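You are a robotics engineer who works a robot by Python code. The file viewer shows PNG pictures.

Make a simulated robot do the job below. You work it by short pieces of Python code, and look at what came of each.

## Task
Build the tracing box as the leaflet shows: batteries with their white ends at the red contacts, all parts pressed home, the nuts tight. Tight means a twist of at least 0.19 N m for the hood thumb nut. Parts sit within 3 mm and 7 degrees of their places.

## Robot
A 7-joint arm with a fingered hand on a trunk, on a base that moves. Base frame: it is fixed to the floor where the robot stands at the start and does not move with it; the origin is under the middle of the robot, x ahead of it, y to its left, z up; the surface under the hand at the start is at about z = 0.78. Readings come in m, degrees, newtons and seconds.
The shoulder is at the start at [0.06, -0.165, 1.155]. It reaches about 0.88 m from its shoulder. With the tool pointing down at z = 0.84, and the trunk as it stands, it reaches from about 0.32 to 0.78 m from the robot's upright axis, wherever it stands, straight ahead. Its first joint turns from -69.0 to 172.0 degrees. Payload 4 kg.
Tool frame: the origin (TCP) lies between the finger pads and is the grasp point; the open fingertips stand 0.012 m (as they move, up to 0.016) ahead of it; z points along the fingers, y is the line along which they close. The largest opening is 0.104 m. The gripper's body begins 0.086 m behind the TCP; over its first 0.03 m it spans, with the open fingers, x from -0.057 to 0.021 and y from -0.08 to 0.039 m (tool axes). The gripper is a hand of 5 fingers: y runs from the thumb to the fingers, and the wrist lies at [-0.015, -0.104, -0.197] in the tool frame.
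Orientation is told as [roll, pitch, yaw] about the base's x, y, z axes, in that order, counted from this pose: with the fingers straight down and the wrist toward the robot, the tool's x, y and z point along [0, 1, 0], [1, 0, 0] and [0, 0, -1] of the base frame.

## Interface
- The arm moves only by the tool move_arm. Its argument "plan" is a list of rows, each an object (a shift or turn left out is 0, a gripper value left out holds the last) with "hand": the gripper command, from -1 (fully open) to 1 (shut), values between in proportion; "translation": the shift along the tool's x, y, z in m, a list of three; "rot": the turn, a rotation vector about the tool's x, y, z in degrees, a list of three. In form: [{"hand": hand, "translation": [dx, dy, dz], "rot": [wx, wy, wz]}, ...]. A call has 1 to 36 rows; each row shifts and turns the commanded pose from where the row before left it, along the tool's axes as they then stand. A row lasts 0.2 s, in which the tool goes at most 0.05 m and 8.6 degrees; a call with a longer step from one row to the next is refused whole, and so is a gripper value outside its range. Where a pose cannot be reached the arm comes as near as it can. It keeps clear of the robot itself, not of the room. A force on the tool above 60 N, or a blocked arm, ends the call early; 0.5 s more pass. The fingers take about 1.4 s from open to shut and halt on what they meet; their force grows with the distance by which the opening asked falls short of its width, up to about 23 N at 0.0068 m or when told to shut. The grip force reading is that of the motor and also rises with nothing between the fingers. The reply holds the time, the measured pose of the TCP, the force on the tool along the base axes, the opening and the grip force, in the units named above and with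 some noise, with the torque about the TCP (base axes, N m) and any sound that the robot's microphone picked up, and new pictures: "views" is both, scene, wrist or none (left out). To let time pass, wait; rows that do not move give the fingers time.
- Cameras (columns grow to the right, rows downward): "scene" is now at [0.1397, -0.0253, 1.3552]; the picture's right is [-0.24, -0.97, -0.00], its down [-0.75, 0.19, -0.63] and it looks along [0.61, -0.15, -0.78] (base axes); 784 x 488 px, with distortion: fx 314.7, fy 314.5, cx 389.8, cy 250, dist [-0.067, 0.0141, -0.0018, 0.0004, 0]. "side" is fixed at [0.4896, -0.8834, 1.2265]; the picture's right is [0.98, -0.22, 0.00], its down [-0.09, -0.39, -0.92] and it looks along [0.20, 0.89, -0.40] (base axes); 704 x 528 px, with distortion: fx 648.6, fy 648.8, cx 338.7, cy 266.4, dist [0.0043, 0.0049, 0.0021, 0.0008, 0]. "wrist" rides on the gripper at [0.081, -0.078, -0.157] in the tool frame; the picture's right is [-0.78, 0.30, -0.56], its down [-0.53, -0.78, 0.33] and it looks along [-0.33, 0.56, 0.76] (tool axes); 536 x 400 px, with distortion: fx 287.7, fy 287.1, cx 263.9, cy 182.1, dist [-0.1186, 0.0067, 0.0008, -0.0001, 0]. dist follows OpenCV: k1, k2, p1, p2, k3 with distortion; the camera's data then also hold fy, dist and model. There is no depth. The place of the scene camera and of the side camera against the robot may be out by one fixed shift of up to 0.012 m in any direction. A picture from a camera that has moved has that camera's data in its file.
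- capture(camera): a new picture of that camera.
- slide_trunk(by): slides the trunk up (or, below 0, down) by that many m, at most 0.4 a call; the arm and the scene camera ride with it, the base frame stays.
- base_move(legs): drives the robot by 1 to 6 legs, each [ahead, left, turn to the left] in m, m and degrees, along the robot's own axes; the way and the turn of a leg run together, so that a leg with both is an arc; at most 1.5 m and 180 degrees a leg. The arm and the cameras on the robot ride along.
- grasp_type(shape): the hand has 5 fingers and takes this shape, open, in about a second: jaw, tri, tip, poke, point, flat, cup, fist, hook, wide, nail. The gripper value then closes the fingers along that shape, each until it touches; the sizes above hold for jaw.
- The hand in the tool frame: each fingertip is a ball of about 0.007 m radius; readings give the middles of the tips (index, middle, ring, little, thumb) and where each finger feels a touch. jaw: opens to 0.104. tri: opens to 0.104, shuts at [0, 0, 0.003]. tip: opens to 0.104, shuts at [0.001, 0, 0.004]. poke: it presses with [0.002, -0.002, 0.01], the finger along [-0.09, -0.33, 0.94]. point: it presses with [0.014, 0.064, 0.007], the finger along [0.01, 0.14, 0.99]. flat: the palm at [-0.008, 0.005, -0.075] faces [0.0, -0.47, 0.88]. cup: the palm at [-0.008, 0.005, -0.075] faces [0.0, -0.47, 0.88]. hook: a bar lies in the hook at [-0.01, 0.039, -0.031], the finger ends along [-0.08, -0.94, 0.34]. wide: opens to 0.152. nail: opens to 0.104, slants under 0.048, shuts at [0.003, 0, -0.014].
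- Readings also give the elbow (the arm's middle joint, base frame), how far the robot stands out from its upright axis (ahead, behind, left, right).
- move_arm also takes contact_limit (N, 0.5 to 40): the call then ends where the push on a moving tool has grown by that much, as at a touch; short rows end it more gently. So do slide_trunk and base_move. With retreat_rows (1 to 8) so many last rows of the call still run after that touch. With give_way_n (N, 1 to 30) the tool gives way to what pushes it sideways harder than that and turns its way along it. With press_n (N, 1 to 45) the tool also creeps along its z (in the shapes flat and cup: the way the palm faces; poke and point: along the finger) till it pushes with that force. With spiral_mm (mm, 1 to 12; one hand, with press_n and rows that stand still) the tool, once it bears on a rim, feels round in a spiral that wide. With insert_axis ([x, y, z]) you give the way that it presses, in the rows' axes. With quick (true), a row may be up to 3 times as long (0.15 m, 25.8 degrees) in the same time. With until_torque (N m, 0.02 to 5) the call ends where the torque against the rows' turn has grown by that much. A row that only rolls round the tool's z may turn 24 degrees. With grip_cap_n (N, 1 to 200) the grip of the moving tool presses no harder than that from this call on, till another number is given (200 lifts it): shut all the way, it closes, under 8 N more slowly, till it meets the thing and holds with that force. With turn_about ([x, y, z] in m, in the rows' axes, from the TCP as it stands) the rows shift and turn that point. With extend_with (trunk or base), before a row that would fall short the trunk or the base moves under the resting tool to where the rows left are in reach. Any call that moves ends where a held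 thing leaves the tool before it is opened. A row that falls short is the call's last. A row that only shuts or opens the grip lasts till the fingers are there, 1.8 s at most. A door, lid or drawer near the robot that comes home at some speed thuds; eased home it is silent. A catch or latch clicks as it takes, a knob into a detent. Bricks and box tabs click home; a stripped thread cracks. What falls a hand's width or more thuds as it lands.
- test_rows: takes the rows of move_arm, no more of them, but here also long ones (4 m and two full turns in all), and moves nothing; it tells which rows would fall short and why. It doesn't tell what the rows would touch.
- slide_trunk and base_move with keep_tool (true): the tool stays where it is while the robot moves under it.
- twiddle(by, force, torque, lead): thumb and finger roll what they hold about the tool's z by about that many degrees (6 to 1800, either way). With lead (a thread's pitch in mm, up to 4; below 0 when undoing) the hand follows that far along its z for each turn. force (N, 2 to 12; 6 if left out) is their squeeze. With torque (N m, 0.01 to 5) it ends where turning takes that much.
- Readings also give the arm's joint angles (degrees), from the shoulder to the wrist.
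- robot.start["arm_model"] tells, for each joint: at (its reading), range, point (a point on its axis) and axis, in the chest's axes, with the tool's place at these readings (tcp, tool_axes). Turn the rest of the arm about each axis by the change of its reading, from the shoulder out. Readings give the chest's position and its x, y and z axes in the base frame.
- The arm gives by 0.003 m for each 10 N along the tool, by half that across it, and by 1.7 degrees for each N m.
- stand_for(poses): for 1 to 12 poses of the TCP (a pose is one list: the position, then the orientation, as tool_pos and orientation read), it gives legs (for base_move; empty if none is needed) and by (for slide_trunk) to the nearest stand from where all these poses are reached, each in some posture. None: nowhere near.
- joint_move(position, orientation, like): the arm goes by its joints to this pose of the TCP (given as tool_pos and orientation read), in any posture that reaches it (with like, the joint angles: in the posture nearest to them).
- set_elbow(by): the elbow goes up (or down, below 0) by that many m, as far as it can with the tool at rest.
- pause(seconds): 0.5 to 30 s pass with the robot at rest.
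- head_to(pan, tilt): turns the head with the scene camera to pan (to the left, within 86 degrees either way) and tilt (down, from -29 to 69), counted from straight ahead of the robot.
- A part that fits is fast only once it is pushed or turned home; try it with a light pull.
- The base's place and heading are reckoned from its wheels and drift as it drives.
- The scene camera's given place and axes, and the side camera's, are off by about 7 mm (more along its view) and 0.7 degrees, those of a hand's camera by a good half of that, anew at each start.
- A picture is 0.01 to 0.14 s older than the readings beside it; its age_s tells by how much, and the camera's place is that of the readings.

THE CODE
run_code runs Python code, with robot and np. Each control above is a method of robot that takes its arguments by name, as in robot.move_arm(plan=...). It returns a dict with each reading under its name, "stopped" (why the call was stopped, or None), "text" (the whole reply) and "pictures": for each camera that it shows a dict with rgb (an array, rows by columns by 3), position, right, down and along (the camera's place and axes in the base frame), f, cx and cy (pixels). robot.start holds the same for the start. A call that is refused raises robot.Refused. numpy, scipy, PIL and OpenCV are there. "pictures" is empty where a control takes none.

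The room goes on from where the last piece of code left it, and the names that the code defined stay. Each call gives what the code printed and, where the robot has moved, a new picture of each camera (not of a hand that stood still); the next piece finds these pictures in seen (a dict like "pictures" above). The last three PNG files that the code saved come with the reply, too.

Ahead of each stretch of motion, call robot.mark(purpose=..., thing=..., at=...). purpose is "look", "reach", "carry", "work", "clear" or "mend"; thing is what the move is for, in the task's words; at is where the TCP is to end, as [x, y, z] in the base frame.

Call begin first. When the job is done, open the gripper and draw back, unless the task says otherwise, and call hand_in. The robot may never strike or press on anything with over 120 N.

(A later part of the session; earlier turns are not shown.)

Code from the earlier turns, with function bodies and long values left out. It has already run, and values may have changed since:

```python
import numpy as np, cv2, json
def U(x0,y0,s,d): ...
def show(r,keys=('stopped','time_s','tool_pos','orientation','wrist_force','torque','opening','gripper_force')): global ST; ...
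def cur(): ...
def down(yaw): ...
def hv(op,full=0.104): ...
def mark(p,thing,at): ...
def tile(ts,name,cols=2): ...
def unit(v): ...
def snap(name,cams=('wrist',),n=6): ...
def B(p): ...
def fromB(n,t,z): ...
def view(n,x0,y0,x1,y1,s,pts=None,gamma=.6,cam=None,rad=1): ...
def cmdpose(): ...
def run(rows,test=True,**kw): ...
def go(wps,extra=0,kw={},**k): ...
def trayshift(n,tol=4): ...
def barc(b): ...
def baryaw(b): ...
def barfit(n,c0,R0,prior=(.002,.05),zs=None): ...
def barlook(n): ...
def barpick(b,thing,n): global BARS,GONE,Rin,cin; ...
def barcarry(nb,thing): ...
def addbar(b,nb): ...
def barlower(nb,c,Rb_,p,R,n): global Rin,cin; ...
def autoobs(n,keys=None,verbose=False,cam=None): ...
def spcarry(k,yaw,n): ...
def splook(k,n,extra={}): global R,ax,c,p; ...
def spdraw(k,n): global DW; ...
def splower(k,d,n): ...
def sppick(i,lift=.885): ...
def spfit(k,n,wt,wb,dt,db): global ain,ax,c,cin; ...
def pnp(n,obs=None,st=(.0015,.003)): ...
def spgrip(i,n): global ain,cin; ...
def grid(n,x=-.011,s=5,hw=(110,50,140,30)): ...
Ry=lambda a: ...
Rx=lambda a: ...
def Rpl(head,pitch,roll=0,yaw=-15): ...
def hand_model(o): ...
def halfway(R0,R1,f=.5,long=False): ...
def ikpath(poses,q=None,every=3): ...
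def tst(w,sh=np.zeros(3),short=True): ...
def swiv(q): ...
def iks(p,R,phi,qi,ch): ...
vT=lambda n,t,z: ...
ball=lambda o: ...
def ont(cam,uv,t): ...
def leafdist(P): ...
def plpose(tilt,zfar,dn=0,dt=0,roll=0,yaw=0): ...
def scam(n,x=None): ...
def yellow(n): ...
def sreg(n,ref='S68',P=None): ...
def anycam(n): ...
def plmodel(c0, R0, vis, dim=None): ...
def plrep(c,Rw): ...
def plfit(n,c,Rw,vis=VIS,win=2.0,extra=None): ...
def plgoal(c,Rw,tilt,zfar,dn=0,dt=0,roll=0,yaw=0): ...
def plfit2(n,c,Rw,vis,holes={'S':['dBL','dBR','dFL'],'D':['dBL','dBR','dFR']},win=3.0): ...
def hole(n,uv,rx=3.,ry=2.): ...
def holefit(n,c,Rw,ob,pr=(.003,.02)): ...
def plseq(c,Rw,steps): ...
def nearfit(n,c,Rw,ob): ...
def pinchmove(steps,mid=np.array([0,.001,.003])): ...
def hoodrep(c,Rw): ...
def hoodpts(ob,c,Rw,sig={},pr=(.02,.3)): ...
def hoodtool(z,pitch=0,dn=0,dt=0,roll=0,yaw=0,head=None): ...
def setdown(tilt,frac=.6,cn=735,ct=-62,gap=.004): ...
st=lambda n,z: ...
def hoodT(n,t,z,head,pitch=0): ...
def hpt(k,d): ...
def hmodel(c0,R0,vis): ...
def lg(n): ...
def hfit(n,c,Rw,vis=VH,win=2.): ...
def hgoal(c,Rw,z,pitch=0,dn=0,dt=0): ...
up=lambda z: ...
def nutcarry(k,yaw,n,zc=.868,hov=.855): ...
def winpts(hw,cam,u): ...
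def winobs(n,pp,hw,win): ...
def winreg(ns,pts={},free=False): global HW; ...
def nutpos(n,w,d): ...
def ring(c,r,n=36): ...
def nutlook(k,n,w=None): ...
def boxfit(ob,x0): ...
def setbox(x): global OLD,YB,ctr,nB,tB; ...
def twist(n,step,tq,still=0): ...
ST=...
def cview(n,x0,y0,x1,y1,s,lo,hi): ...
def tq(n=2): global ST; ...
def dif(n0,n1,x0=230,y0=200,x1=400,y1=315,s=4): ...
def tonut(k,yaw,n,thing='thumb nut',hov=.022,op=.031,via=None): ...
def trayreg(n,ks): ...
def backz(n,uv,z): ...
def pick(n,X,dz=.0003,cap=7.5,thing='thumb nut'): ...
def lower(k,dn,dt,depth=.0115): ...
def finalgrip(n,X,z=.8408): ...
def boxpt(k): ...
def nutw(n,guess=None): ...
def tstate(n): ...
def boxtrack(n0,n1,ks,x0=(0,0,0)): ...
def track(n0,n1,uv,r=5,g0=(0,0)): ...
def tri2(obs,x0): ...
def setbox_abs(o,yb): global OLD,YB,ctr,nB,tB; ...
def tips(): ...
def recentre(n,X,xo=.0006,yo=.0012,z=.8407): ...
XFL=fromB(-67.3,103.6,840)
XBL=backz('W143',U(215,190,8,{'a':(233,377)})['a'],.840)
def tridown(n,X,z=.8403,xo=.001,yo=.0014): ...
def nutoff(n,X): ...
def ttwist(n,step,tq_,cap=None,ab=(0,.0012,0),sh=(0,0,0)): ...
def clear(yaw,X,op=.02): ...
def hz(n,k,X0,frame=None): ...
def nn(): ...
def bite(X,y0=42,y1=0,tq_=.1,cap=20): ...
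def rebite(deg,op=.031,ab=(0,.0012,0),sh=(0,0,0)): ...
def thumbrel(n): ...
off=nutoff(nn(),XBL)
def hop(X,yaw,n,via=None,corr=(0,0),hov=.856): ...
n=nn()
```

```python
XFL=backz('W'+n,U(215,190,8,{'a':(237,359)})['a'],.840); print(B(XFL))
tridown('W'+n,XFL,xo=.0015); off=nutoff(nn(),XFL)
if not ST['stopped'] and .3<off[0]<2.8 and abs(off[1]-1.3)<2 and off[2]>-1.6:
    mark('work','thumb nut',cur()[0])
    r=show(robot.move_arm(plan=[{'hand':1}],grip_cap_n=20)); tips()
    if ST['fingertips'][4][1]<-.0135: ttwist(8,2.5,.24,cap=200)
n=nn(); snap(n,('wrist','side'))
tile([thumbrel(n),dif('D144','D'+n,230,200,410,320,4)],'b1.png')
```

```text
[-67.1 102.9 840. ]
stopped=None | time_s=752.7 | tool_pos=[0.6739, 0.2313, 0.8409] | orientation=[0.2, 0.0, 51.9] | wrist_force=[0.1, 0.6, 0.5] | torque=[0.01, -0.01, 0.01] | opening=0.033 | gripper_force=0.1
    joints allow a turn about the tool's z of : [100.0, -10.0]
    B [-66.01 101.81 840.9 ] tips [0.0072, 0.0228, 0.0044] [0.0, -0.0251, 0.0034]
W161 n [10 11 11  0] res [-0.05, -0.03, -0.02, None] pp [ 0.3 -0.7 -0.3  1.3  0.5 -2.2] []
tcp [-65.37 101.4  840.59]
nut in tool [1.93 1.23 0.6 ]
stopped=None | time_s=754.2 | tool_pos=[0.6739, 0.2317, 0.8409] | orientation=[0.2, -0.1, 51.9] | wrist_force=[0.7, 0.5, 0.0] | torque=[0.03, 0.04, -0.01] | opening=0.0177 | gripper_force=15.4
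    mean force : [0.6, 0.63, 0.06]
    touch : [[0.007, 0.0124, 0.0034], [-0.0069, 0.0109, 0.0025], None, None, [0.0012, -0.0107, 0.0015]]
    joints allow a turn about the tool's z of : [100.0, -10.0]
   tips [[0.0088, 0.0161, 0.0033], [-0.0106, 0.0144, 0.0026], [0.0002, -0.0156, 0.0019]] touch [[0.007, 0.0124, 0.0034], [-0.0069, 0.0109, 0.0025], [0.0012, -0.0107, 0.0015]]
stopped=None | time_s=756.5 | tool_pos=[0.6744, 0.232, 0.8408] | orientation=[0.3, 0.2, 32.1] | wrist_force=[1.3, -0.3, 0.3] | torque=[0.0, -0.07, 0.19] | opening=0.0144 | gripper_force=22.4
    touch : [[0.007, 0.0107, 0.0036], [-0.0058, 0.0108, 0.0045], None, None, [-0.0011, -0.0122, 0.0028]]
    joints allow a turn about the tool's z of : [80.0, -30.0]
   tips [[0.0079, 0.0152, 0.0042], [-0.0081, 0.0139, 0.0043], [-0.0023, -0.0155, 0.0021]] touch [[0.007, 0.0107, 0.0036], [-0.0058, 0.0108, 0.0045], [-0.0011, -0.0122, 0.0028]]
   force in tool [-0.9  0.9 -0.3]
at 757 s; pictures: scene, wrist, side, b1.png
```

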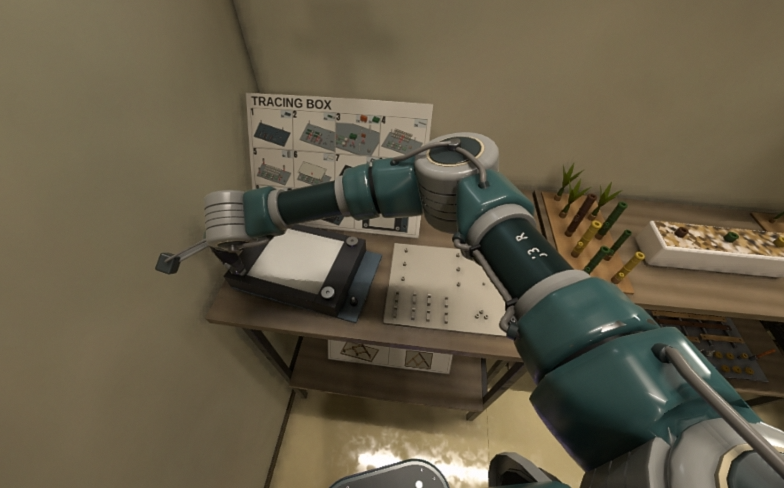

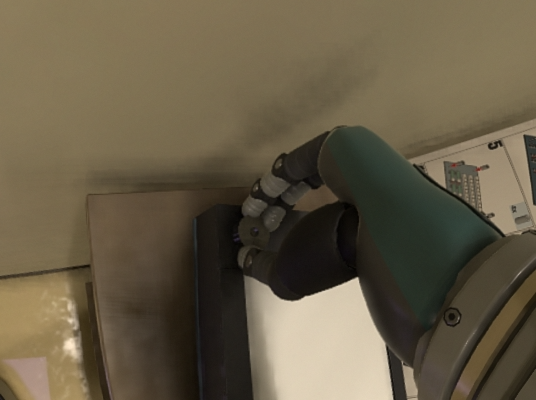

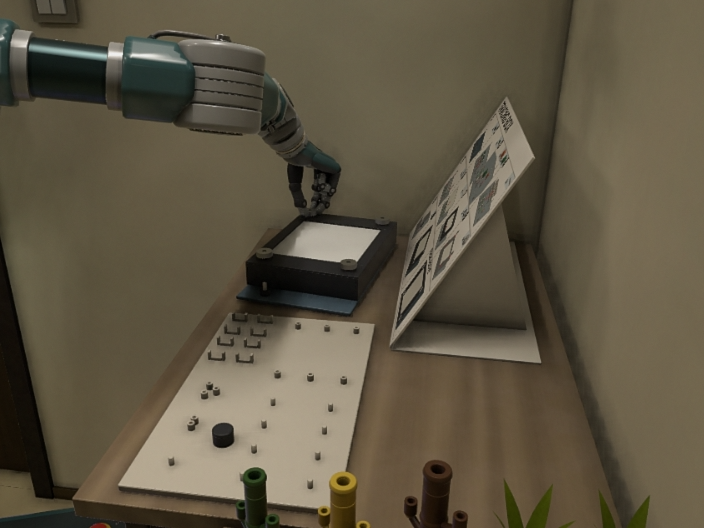

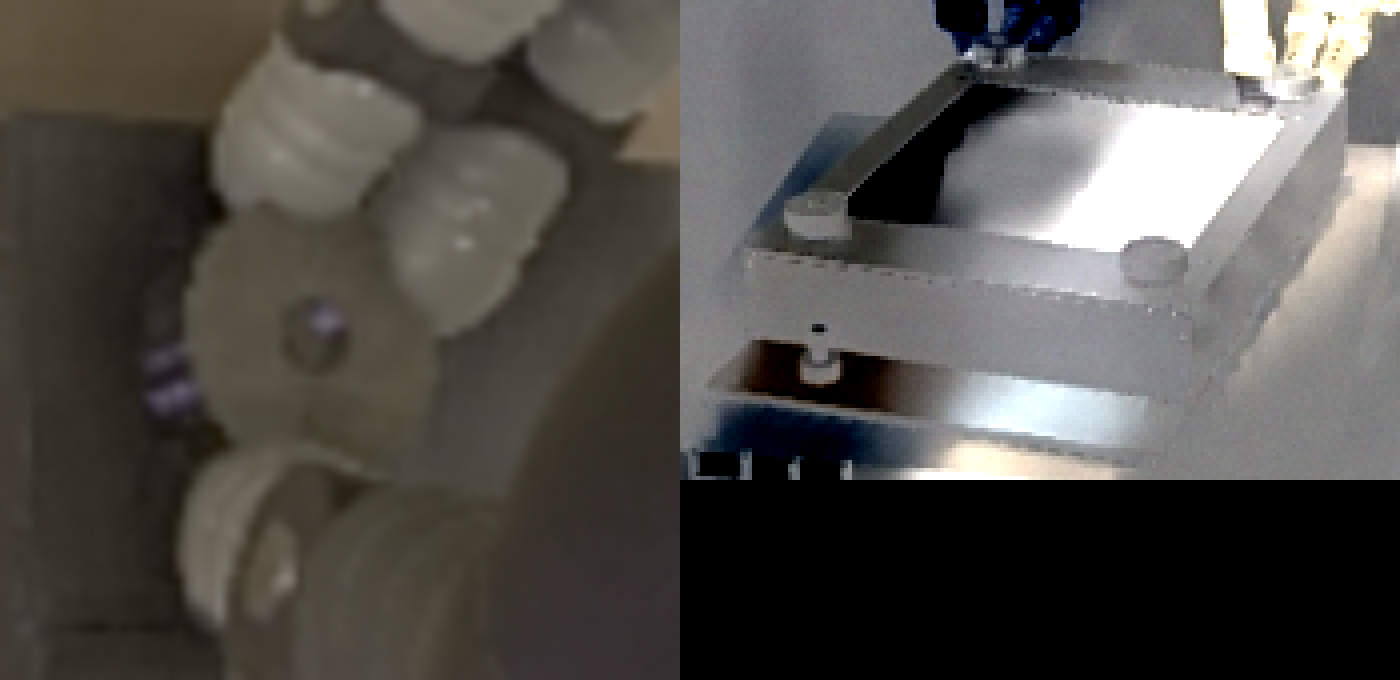

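```python
ttwist(5,2,.07); tq(2); tips()
n=nn(); snap(n,('wrist','side'))
tile([thumbrel(n),dif('D144','D'+n,230,200,410,320,4)],'b1.png')
```

```text
stopped=None | time_s=757.8 | tool_pos=[0.6743, 0.2316, 0.8407] | orientation=[0.2, 0.3, 22.3] | wrist_force=[0.0, -2.3, 0.9] | torque=[0.02, -0.01, 0.21] | opening=0.0145 | gripper_force=22.8
    touch : [[0.007, 0.0109, 0.0039], [-0.0059, 0.0102, 0.0033], None, None, [0.0006, -0.0123, 0.0026]]
    joints allow a turn about the tool's z of : [70.0, -40.0]
   tips [[0.0079, 0.0152, 0.0042], [-0.0081, 0.0139, 0.0043], [-0.0005, -0.0152, 0.0032]] touch [[0.007, 0.0109, 0.0039], [-0.0059, 0.0102, 0.0033], [0.0006, -0.0123, 0.0026]]
   force in tool [-2.1 -0.9 -0.9]
    [0.02, 0.01, 0.19] [0.18, -2.44, 1.59] 23.0
    [0.04, -0.01, 0.25] [0.34, -2.97, 1.18] 22.9
   tips [[0.0078, 0.016, 0.0041], [-0.0076, 0.0133, 0.0024], [0.0019, -0.0177, 0.0024]] touch [[0.0081, 0.0123, 0.0036], [-0.005, 0.0104, 0.0028], [0.0027, -0.0111, 0.003]]
at 759 s; pictures: scene, wrist, side, b1.png
```

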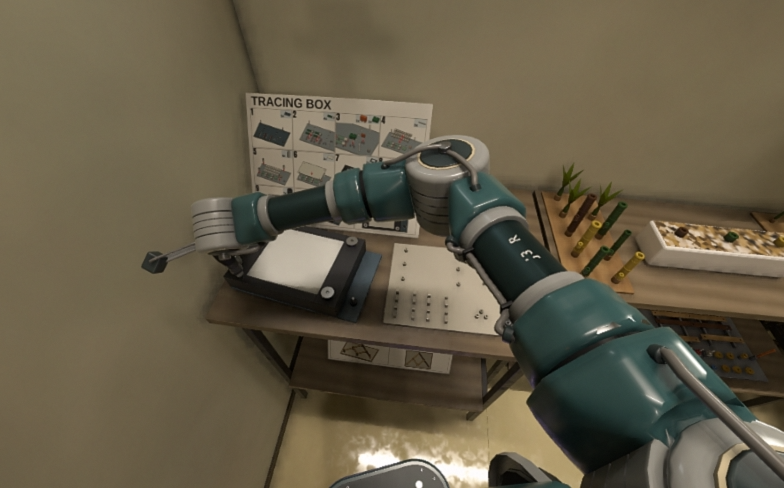

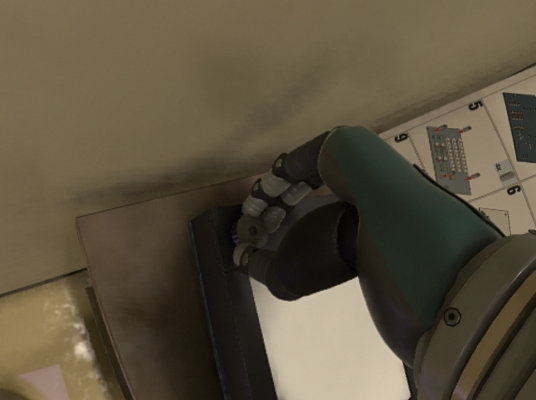

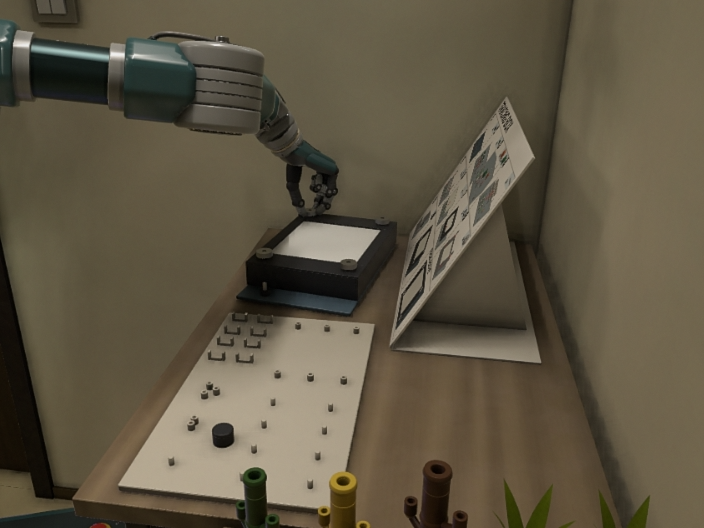

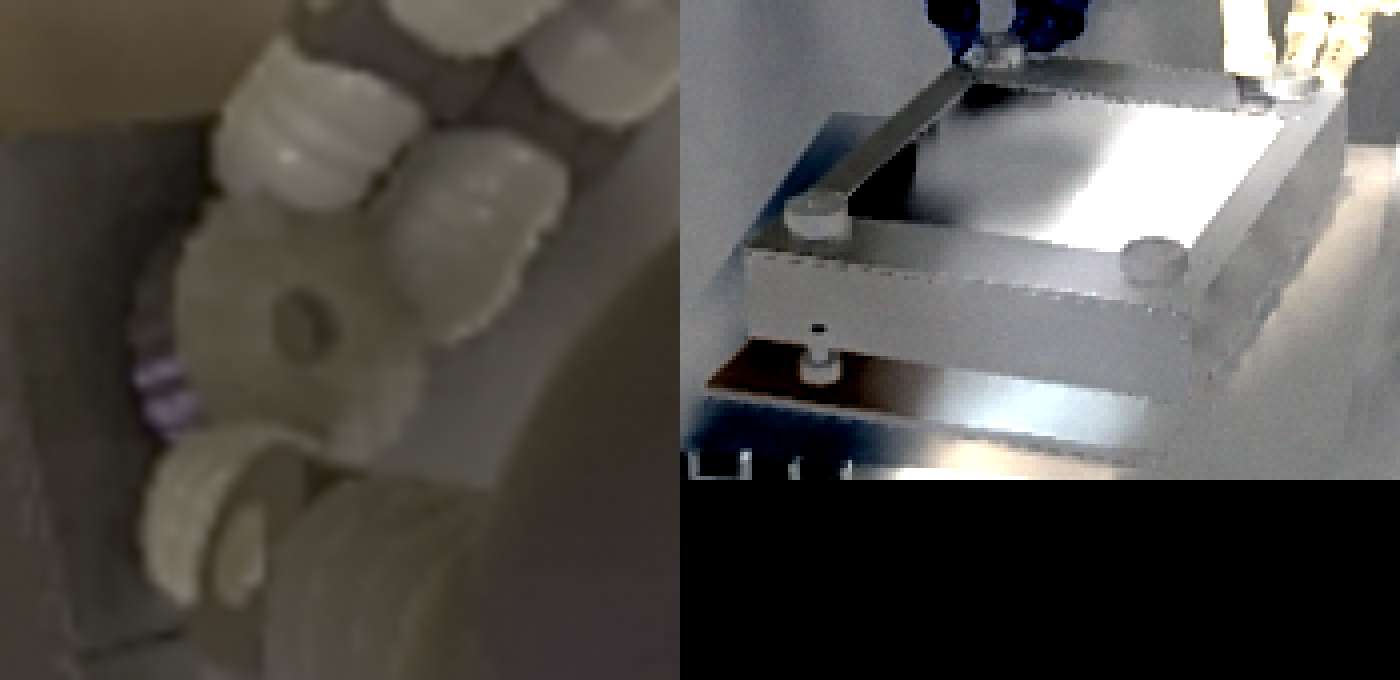

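```python
rebite(51-ST['orientation'][2]); off=nutoff(nn(),XFL)
if not ST['stopped'] and .8<off[0]<3.0 and abs(off[1]-1.3)<2 and off[2]>-1.6:
    r=show(robot.move_arm(plan=[{'hand':1}],grip_cap_n=20)); tips()
    if ST['fingertips'][4][1]<-.0135: ttwist(9,2.5,.26,cap=200)
n=nn(); snap(n,('wrist','side'))
tile([thumbrel(n),dif('D144','D'+n,230,200,410,320,4)],'b1.png')
```

```text
stopped=None | time_s=761.1 | tool_pos=[0.6753, 0.2314, 0.8406] | orientation=[-0.1, 0.1, 50.6] | wrist_force=[-0.1, 0.3, -0.2] | torque=[-0.02, -0.02, 0.02] | opening=0.0316 | gripper_force=0.1
    joints allow a turn about the tool's z of : [100.0, -10.0]
W164 n [10 11 10  0] res [0.01, 0.01, 0.02, None] pp [-1.5 -0.6  0.1 -0.2 -1.5  0.6] []
tcp [-65.8  101.33 840.66]
nut in tool [1.55 1.33 0.65]
stopped=None | time_s=762.2 | tool_pos=[0.6751, 0.2321, 0.8397] | orientation=[-0.1, 0.2, 50.5] | wrist_force=[0.3, 0.3, -0.6] | torque=[0.05, 0.02, -0.02] | opening=0.0188 | gripper_force=16.5
    mean force : [0.44, 0.46, 0.11]
    touch : [[0.0062, 0.0121, 0.0043], [-0.0063, 0.01, 0.0031], None, None, [0.001, -0.0113, 0.0025]]
    joints allow a turn about the tool's z of : [100.0, -10.0]
   tips [[0.0095, 0.0163, 0.0045], [-0.0088, 0.0131, 0.0038], [0.0007, -0.0173, 0.0012]] touch [[0.0062, 0.0121, 0.0043], [-0.0063, 0.01, 0.0031], [0.001, -0.0113, 0.0025]]
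stopped=None | time_s=765.0 | tool_pos=[0.6747, 0.2319, 0.84] | orientation=[0.5, 0.2, 28.2] | wrist_force=[-0.5, -1.8, 0.1] | torque=[0.02, 0.01, 0.18] | opening=0.0153 | gripper_force=23.6
    touch : [[0.0071, 0.0122, 0.0036], [-0.0066, 0.0093, 0.0023], None, None, [-0.0013, -0.0107, 0.0022]]
    joints allow a turn about the tool's z of : [80.0, -30.0]
   tips [[0.0086, 0.0152, 0.0046], [-0.0097, 0.0136, 0.0033], [-0.001, -0.0165, 0.0018]] touch [[0.0071, 0.0122, 0.0036], [-0.0066, 0.0093, 0.0023], [-0.0013, -0.0107, 0.0022]]
   force in tool [-1.3 -1.3 -0.1]
at 765 s; pictures: scene, wrist, side, b1.png
```

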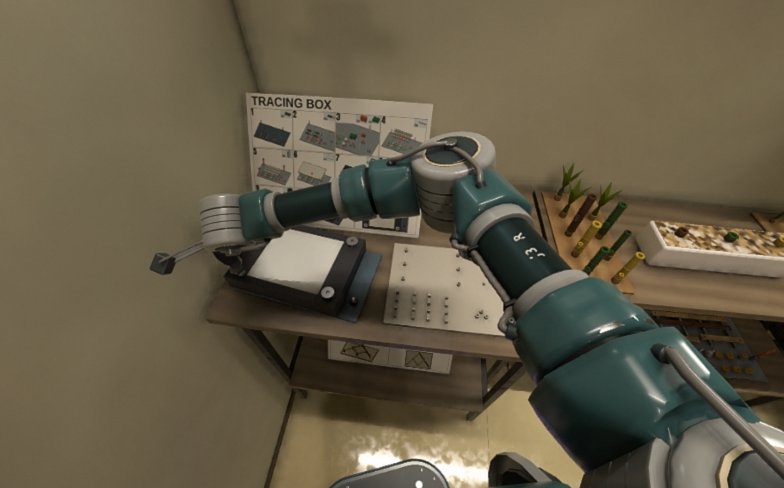

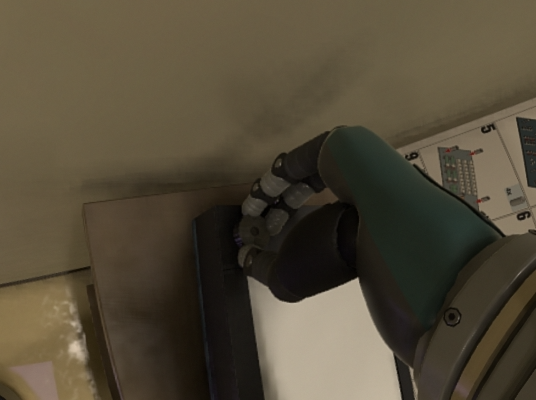

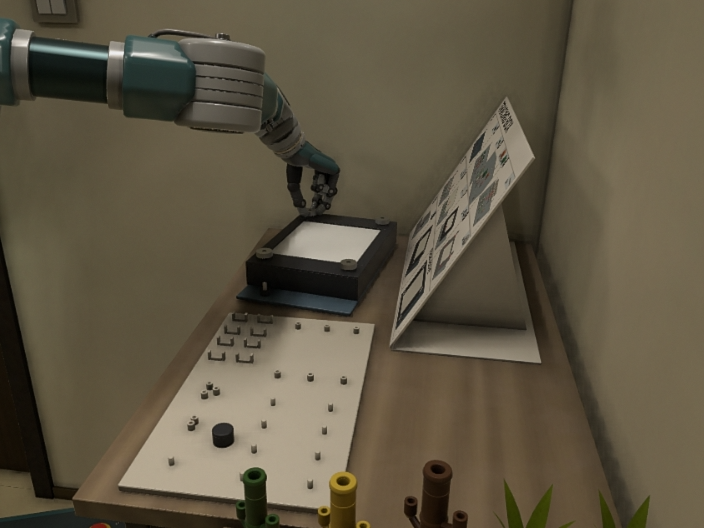

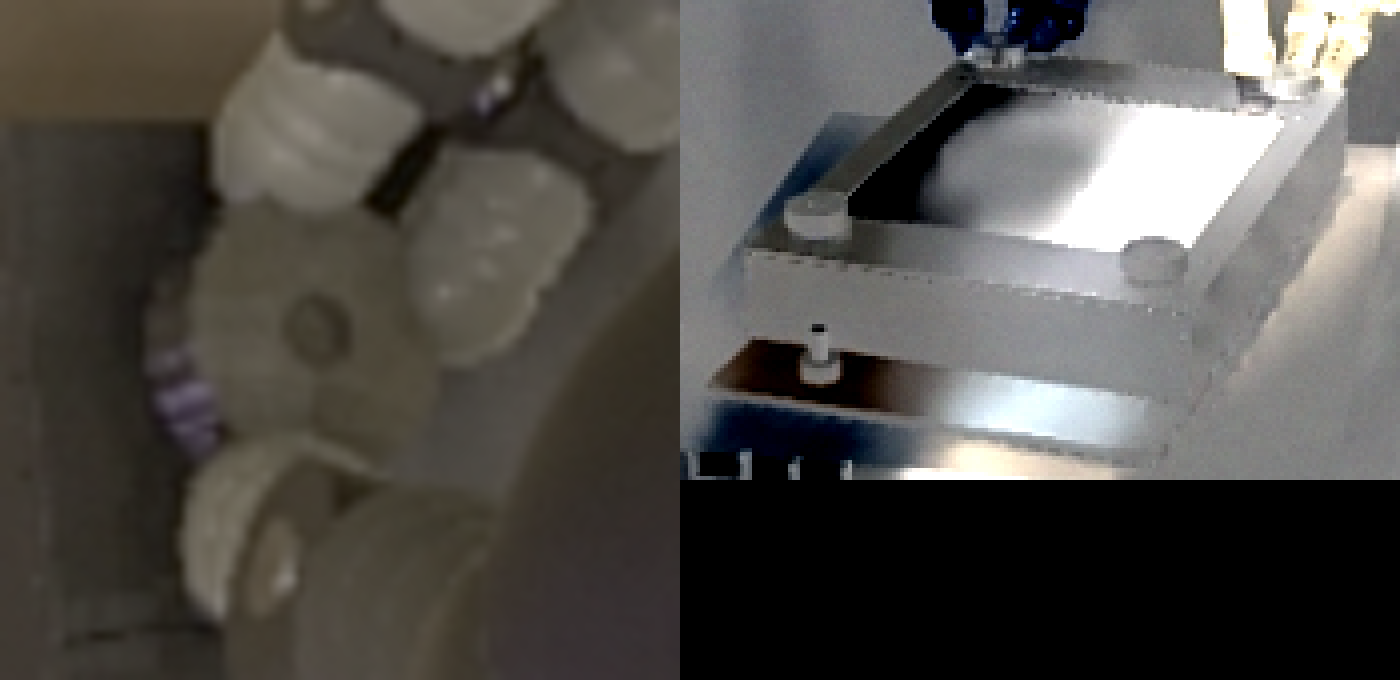

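```python
ttwist(4,2,.09); tq(2); tips()
n=nn(); snap(n,('wrist','side'))
tile([thumbrel(n),dif('D144','D'+n,230,200,410,320,4)],'b1.png')
```

```text
stopped=None | time_s=766.1 | tool_pos=[0.6746, 0.232, 0.8401] | orientation=[0.1, 0.2, 20.7] | wrist_force=[-1.4, -2.1, -1.3] | torque=[0.03, 0.0, 0.19] | opening=0.0154 | gripper_force=22.5
    touch : [[0.0065, 0.0117, 0.0045], [-0.0073, 0.0091, 0.0037], None, None, [0.0003, -0.0118, 0.0025]]
    joints allow a turn about the tool's z of : [70.0, -40.0]
   tips [[0.0076, 0.0151, 0.0037], [-0.0097, 0.0136, 0.0033], [-0.001, -0.0165, 0.0018]] touch [[0.0065, 0.0117, 0.0045], [-0.0073, 0.0091, 0.0037], [0.0003, -0.0118, 0.0025]]
   force in tool [-1.5 -2.   1.3]
    [0.04, 0.02, 0.2] [-1.21, -1.97, -0.2] 23.2
    [0.0, 0.02, 0.19] [-1.28, -2.06, -0.07] 23.0
   tips [[0.0076, 0.0151, 0.0037], [-0.0097, 0.0136, 0.0033], [-0.001, -0.0165, 0.0018]] touch [[0.0059, 0.0123, 0.0042], [-0.0081, 0.0093, 0.0027], [0.0, -0.0122, 0.0013]]
at 767 s; pictures: scene, wrist, side, b1.png
```

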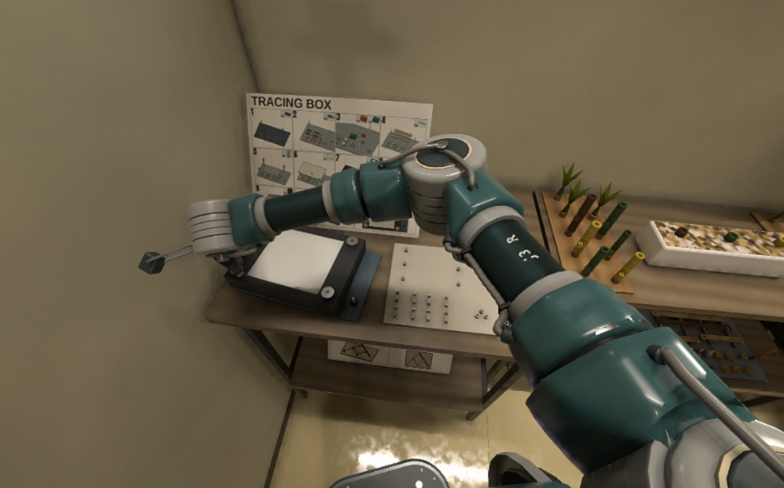

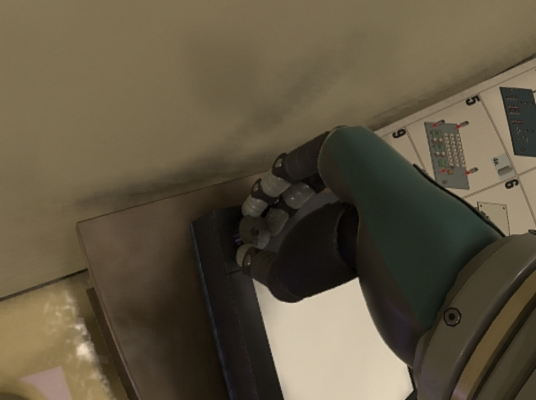

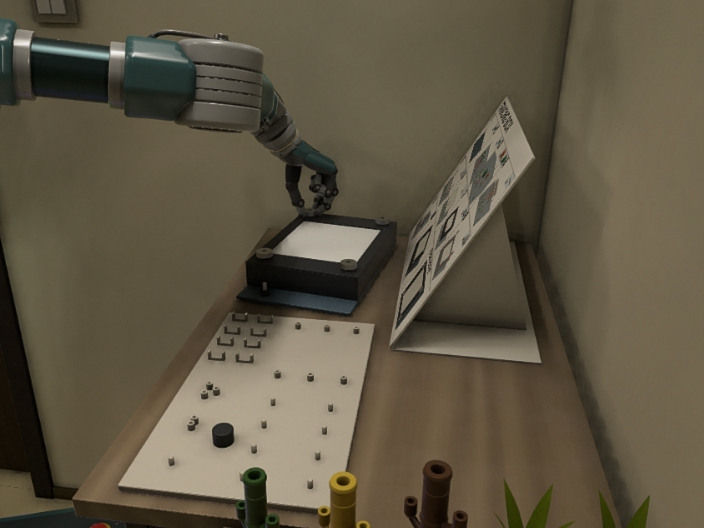

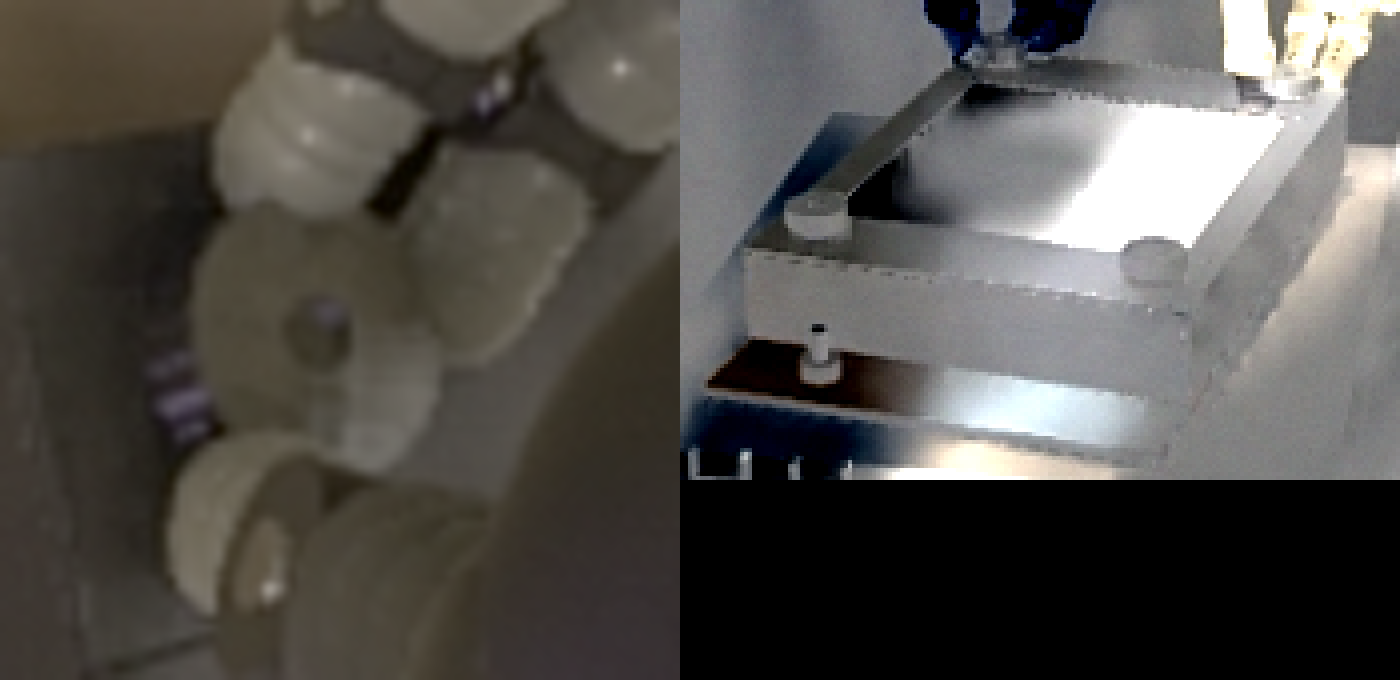

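```python
ttwist(3,2.4,.08,sh=(0,-.0005,0)); tq(2); tips()
n=nn(); snap(n,('wrist','side'))
tile([thumbrel(n),dif('D144','D'+n,230,200,410,320,4)],'b1.png')
```

```text
stopped=None | time_s=768.1 | tool_pos=[0.6742, 0.2313, 0.8415] | orientation=[0.0, 0.3, 13.2] | wrist_force=[1.2, -2.5, -0.1] | torque=[0.04, -0.03, 0.24] | opening=0.0154 | gripper_force=23.8
    touch : [[0.0057, 0.0116, 0.0039], [-0.0062, 0.0105, 0.0034], None, None, [0.0015, -0.012, 0.0018]]
    joints allow a turn about the tool's z of : [60.0, -50.0]
   tips [[0.0076, 0.0151, 0.0037], [-0.0093, 0.0132, 0.0021], [0.0004, -0.0158, 0.0018]] touch [[0.0057, 0.0116, 0.0039], [-0.0062, 0.0105, 0.0034], [0.0015, -0.012, 0.0018]]
   force in tool [-2.7  0.6  0.1]
    [0.02, -0.04, 0.24] [1.38, -2.67, 0.23] 23.0
    [-0.01, -0.02, 0.22] [1.38, -2.64, 0.27] 23.3
   tips [[0.0076, 0.0151, 0.0037], [-0.0093, 0.0132, 0.0021], [0.0004, -0.0158, 0.0018]] touch [[0.006, 0.0116, 0.0036], [-0.0061, 0.0091, 0.0028], [0.0015, -0.0122, 0.0014]]
at 769 s; pictures: scene, wrist, side, b1.png
```

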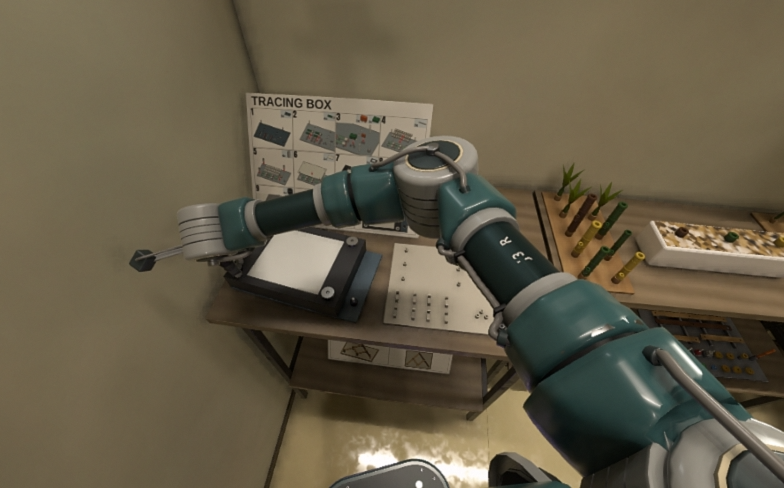

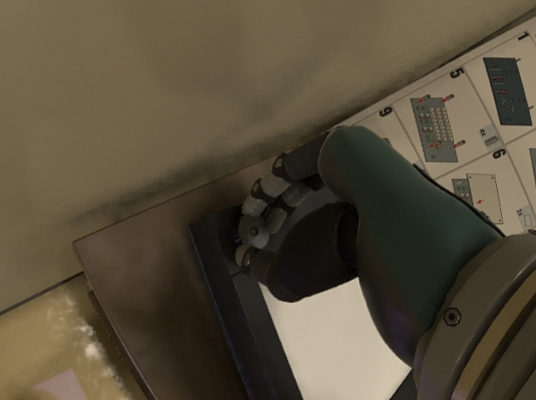

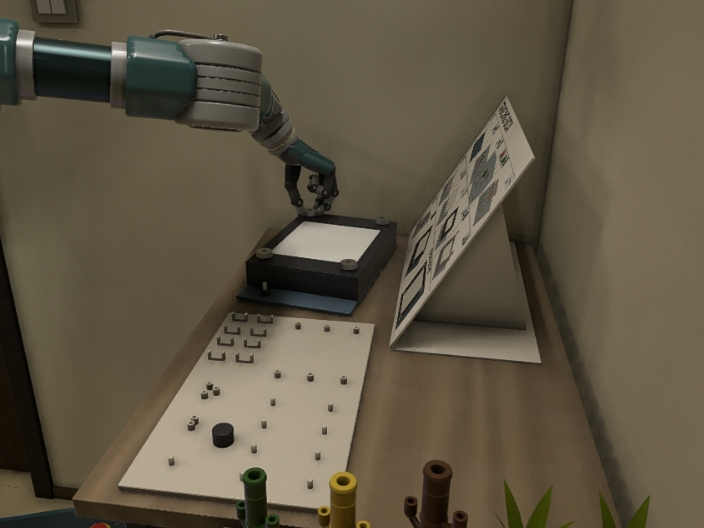

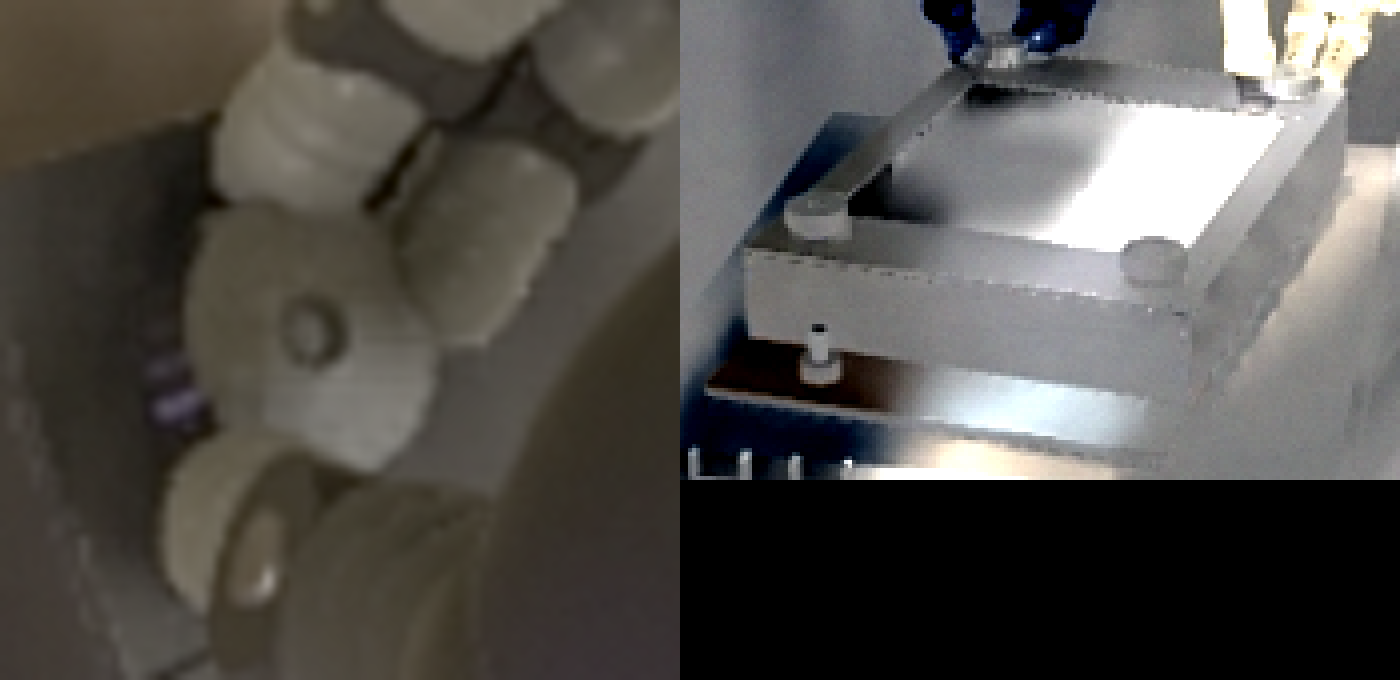

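```python
XFR=fromB(-67.6,-102.5,840)
n=nn(); hop(XFR,-10,n)
tile([view('W'+n,215,190,300,275,8,pts=ring(XFR,.0123,24)),dif('D144','D'+n,230,200,410,320,4)],'b1.png')
```

```text
stopped=None | time_s=770.6 | tool_pos=[0.6732, 0.2327, 0.8411] | orientation=[-0.1, 0.3, 12.8] | wrist_force=[-0.8, 0.4, -0.5] | torque=[-0.01, 0.0, -0.01] | opening=0.0337 | gripper_force=0.1
    mean force : [0.69, -1.12, -0.56]
    joints allow a turn about the tool's z of : [60.0, -50.0]
    B [-67.31 102.67 841.1 ] q [82.7, -0.2, -101.9, 79.8, -132.5, 67.0, -99.7] elbow [0.5051, -0.1083, 1.1125]
stopped=None | time_s=772.8 | tool_pos=[0.5693, 0.0535, 0.8562] | orientation=[0.2, 0.2, -10.0] | wrist_force=[1.5, 0.2, -1.0] | torque=[0.01, -0.04, -0.01] | opening=0.0336 | gripper_force=0.0
    joints allow a turn about the tool's z of : [270.0, -80.0]
    B [ -68.46 -104.46  856.2 ] q [84.2, 24.7, -104.1, 120.6, -138.2, 91.2, -69.0] elbow [0.4839, -0.2546, 1.1226]
   tips [[0.0094, 0.0232, 0.0036], [-0.0096, 0.0227, 0.0044], [-0.0002, -0.0253, 0.0028]] touch None
W168 n [24 24 24 24] res [-0.03, -0.01, 0.05, -0.06] pp [-0.6 -0.5  0.1  0.3  0.4  0.2] []
tcp [ -68.71 -105.19  856.27]
nut in tool [ 2.09  2.02 16.27]
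at 773 s; pictures: scene, wrist, side, b1.png
```

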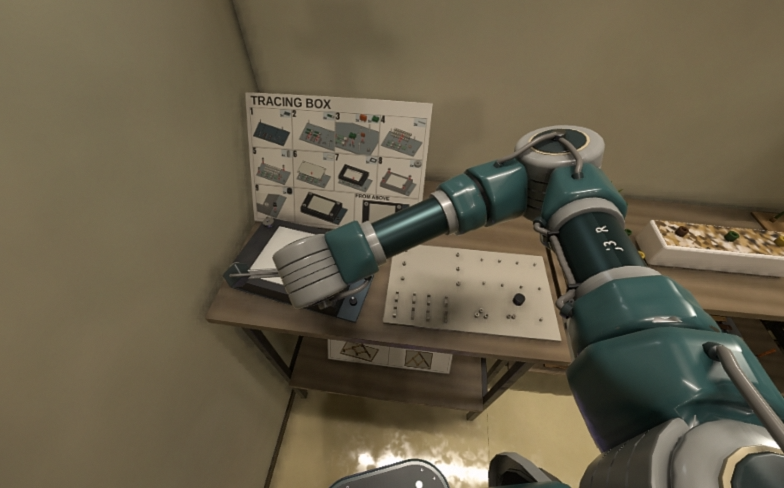

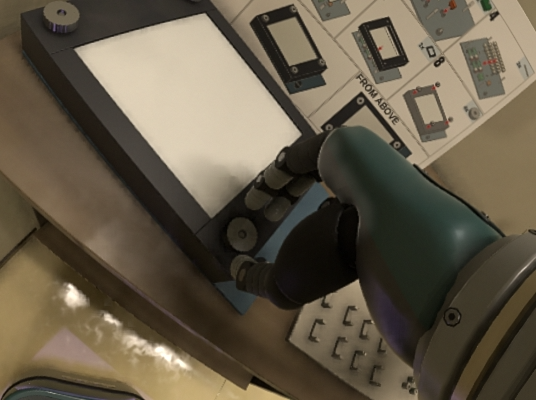

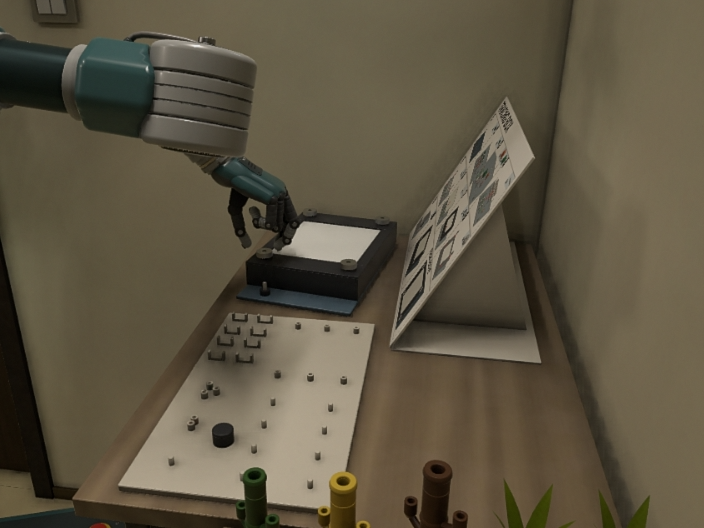

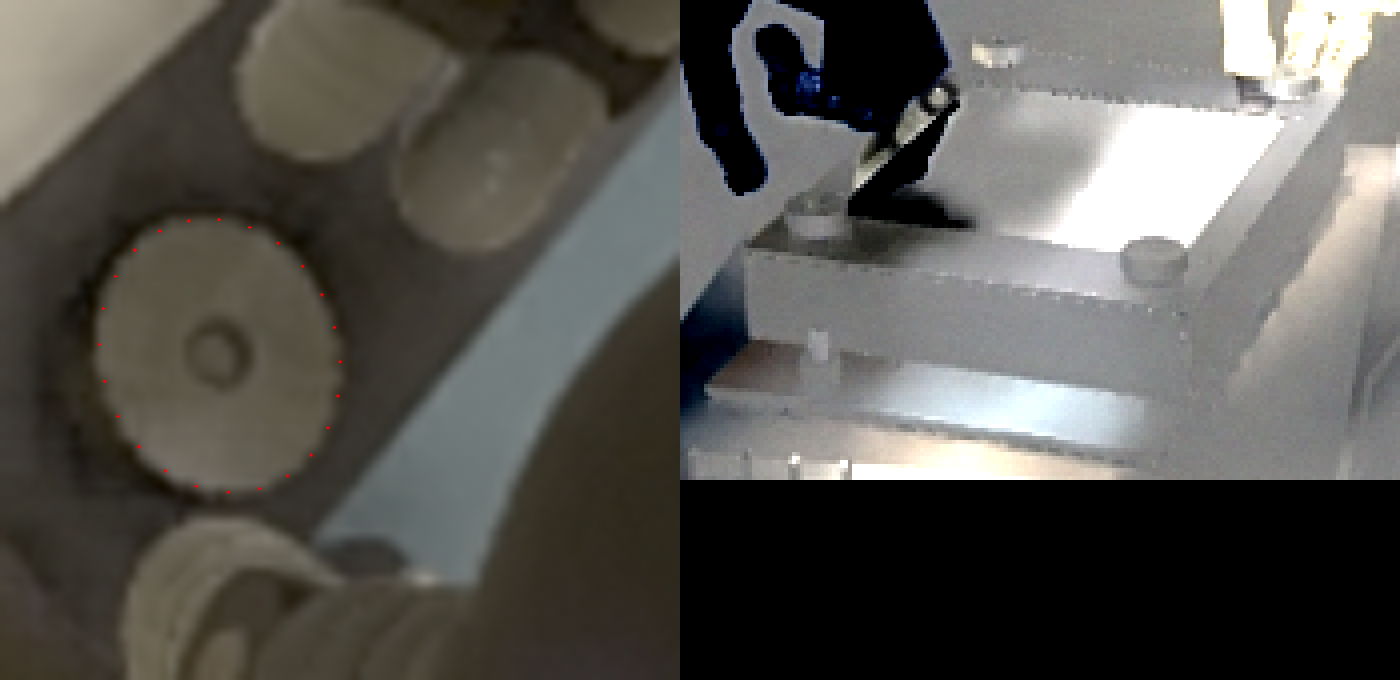

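```python
def checknut(X,n,steps=10):
    tridown('W'+n,X,xo=.0014); off=nutoff(nn(),X)
    if not ST['stopped'] and .3<off[0]<2.8 and abs(off[1]-1.3)<2 and off[2]>-1.6:
        mark('work','thumb nut',cur()[0])
        r=show(robot.move_arm(plan=[{'hand':1}],grip_cap_n=20)); tips()
        if ST['fingertips'][4][1]<-.0135: ttwist(steps,2.5,.25,cap=200)
    m=nn(); snap(m,('wrist','side'))
    tile([thumbrel(m),dif('D144','D'+m,230,200,410,320,4)],'b1.png')
checknut(XFR,n)
```

```text
stopped=None | time_s=773.9 | tool_pos=[0.5701, 0.0536, 0.8396] | orientation=[0.1, 0.2, -9.9] | wrist_force=[-0.4, 0.5, -0.1] | torque=[-0.02, -0.01, -0.02] | opening=0.0336 | gripper_force=0.0
    joints allow a turn about the tool's z of : [270.0, -80.0]
    B [ -67.82 -103.98  839.6 ] tips [0.0094, 0.0232, 0.0036] [-0.0002, -0.0253, 0.0028]
W169 n [23 24 20 23] res [-0.01, -0.03, 0.03, -0.01] pp [ 0.2  0.   0.3  0.2 -0.3  0.4] []
tcp [ -67.68 -103.9   839.88]
nut in tool [ 1.29  0.55 -0.12]
stopped=None | time_s=775.2 | tool_pos=[0.5691, 0.0538, 0.8378] | orientation=[0.1, 0.3, -9.9] | wrist_force=[0.4, 0.1, -1.2] | torque=[0.02, 0.01, -0.01] | opening=0.0173 | gripper_force=13.8
    mean force : [0.09, 0.0, 0.14]
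    touch : [[0.0062, 0.0112, 0.0034], [-0.0077, 0.0092, 0.0033], None, None, [0.0012, -0.0123, 0.0017]]
    joints allow a turn about the tool's z of : [270.0, -80.0]
   tips [[0.0095, 0.0134, 0.0042], [-0.0086, 0.0125, 0.0029], [0.0013, -0.0162, 0.0029]] touch [[0.0062, 0.0112, 0.0034], [-0.0077, 0.0092, 0.0033], [0.0012, -0.0123, 0.0017]]
stopped=None | time_s=777.6 | tool_pos=[0.5683, 0.057, 0.8446] | orientation=[-0.1, 0.8, -35.0] | wrist_force=[-4.7, 3.6, 8.6] | torque=[0.13, 0.3, -0.05] | opening=0.0058 | gripper_force=23.3
    touch : [[0.0101, 0.0099, 0.0047], [-0.0124, 0.0083, 0.0112], None, None, [-0.0089, -0.0052, 0.0065]]
    joints allow a turn about the tool's z of : [250.0, -100.0]
   tips [[0.0126, 0.0099, 0.0052], [-0.0139, 0.007, 0.0041], [-0.0088, -0.0046, -0.0027]] touch [[0.0101, 0.0099, 0.0047], [-0.0124, 0.0083, 0.0112], [-0.0089, -0.0052, 0.0065]]
   force in tool [ 0.2 -6.  -8.5]
at 778 s; pictures: scene, wrist, side, b1.png
```

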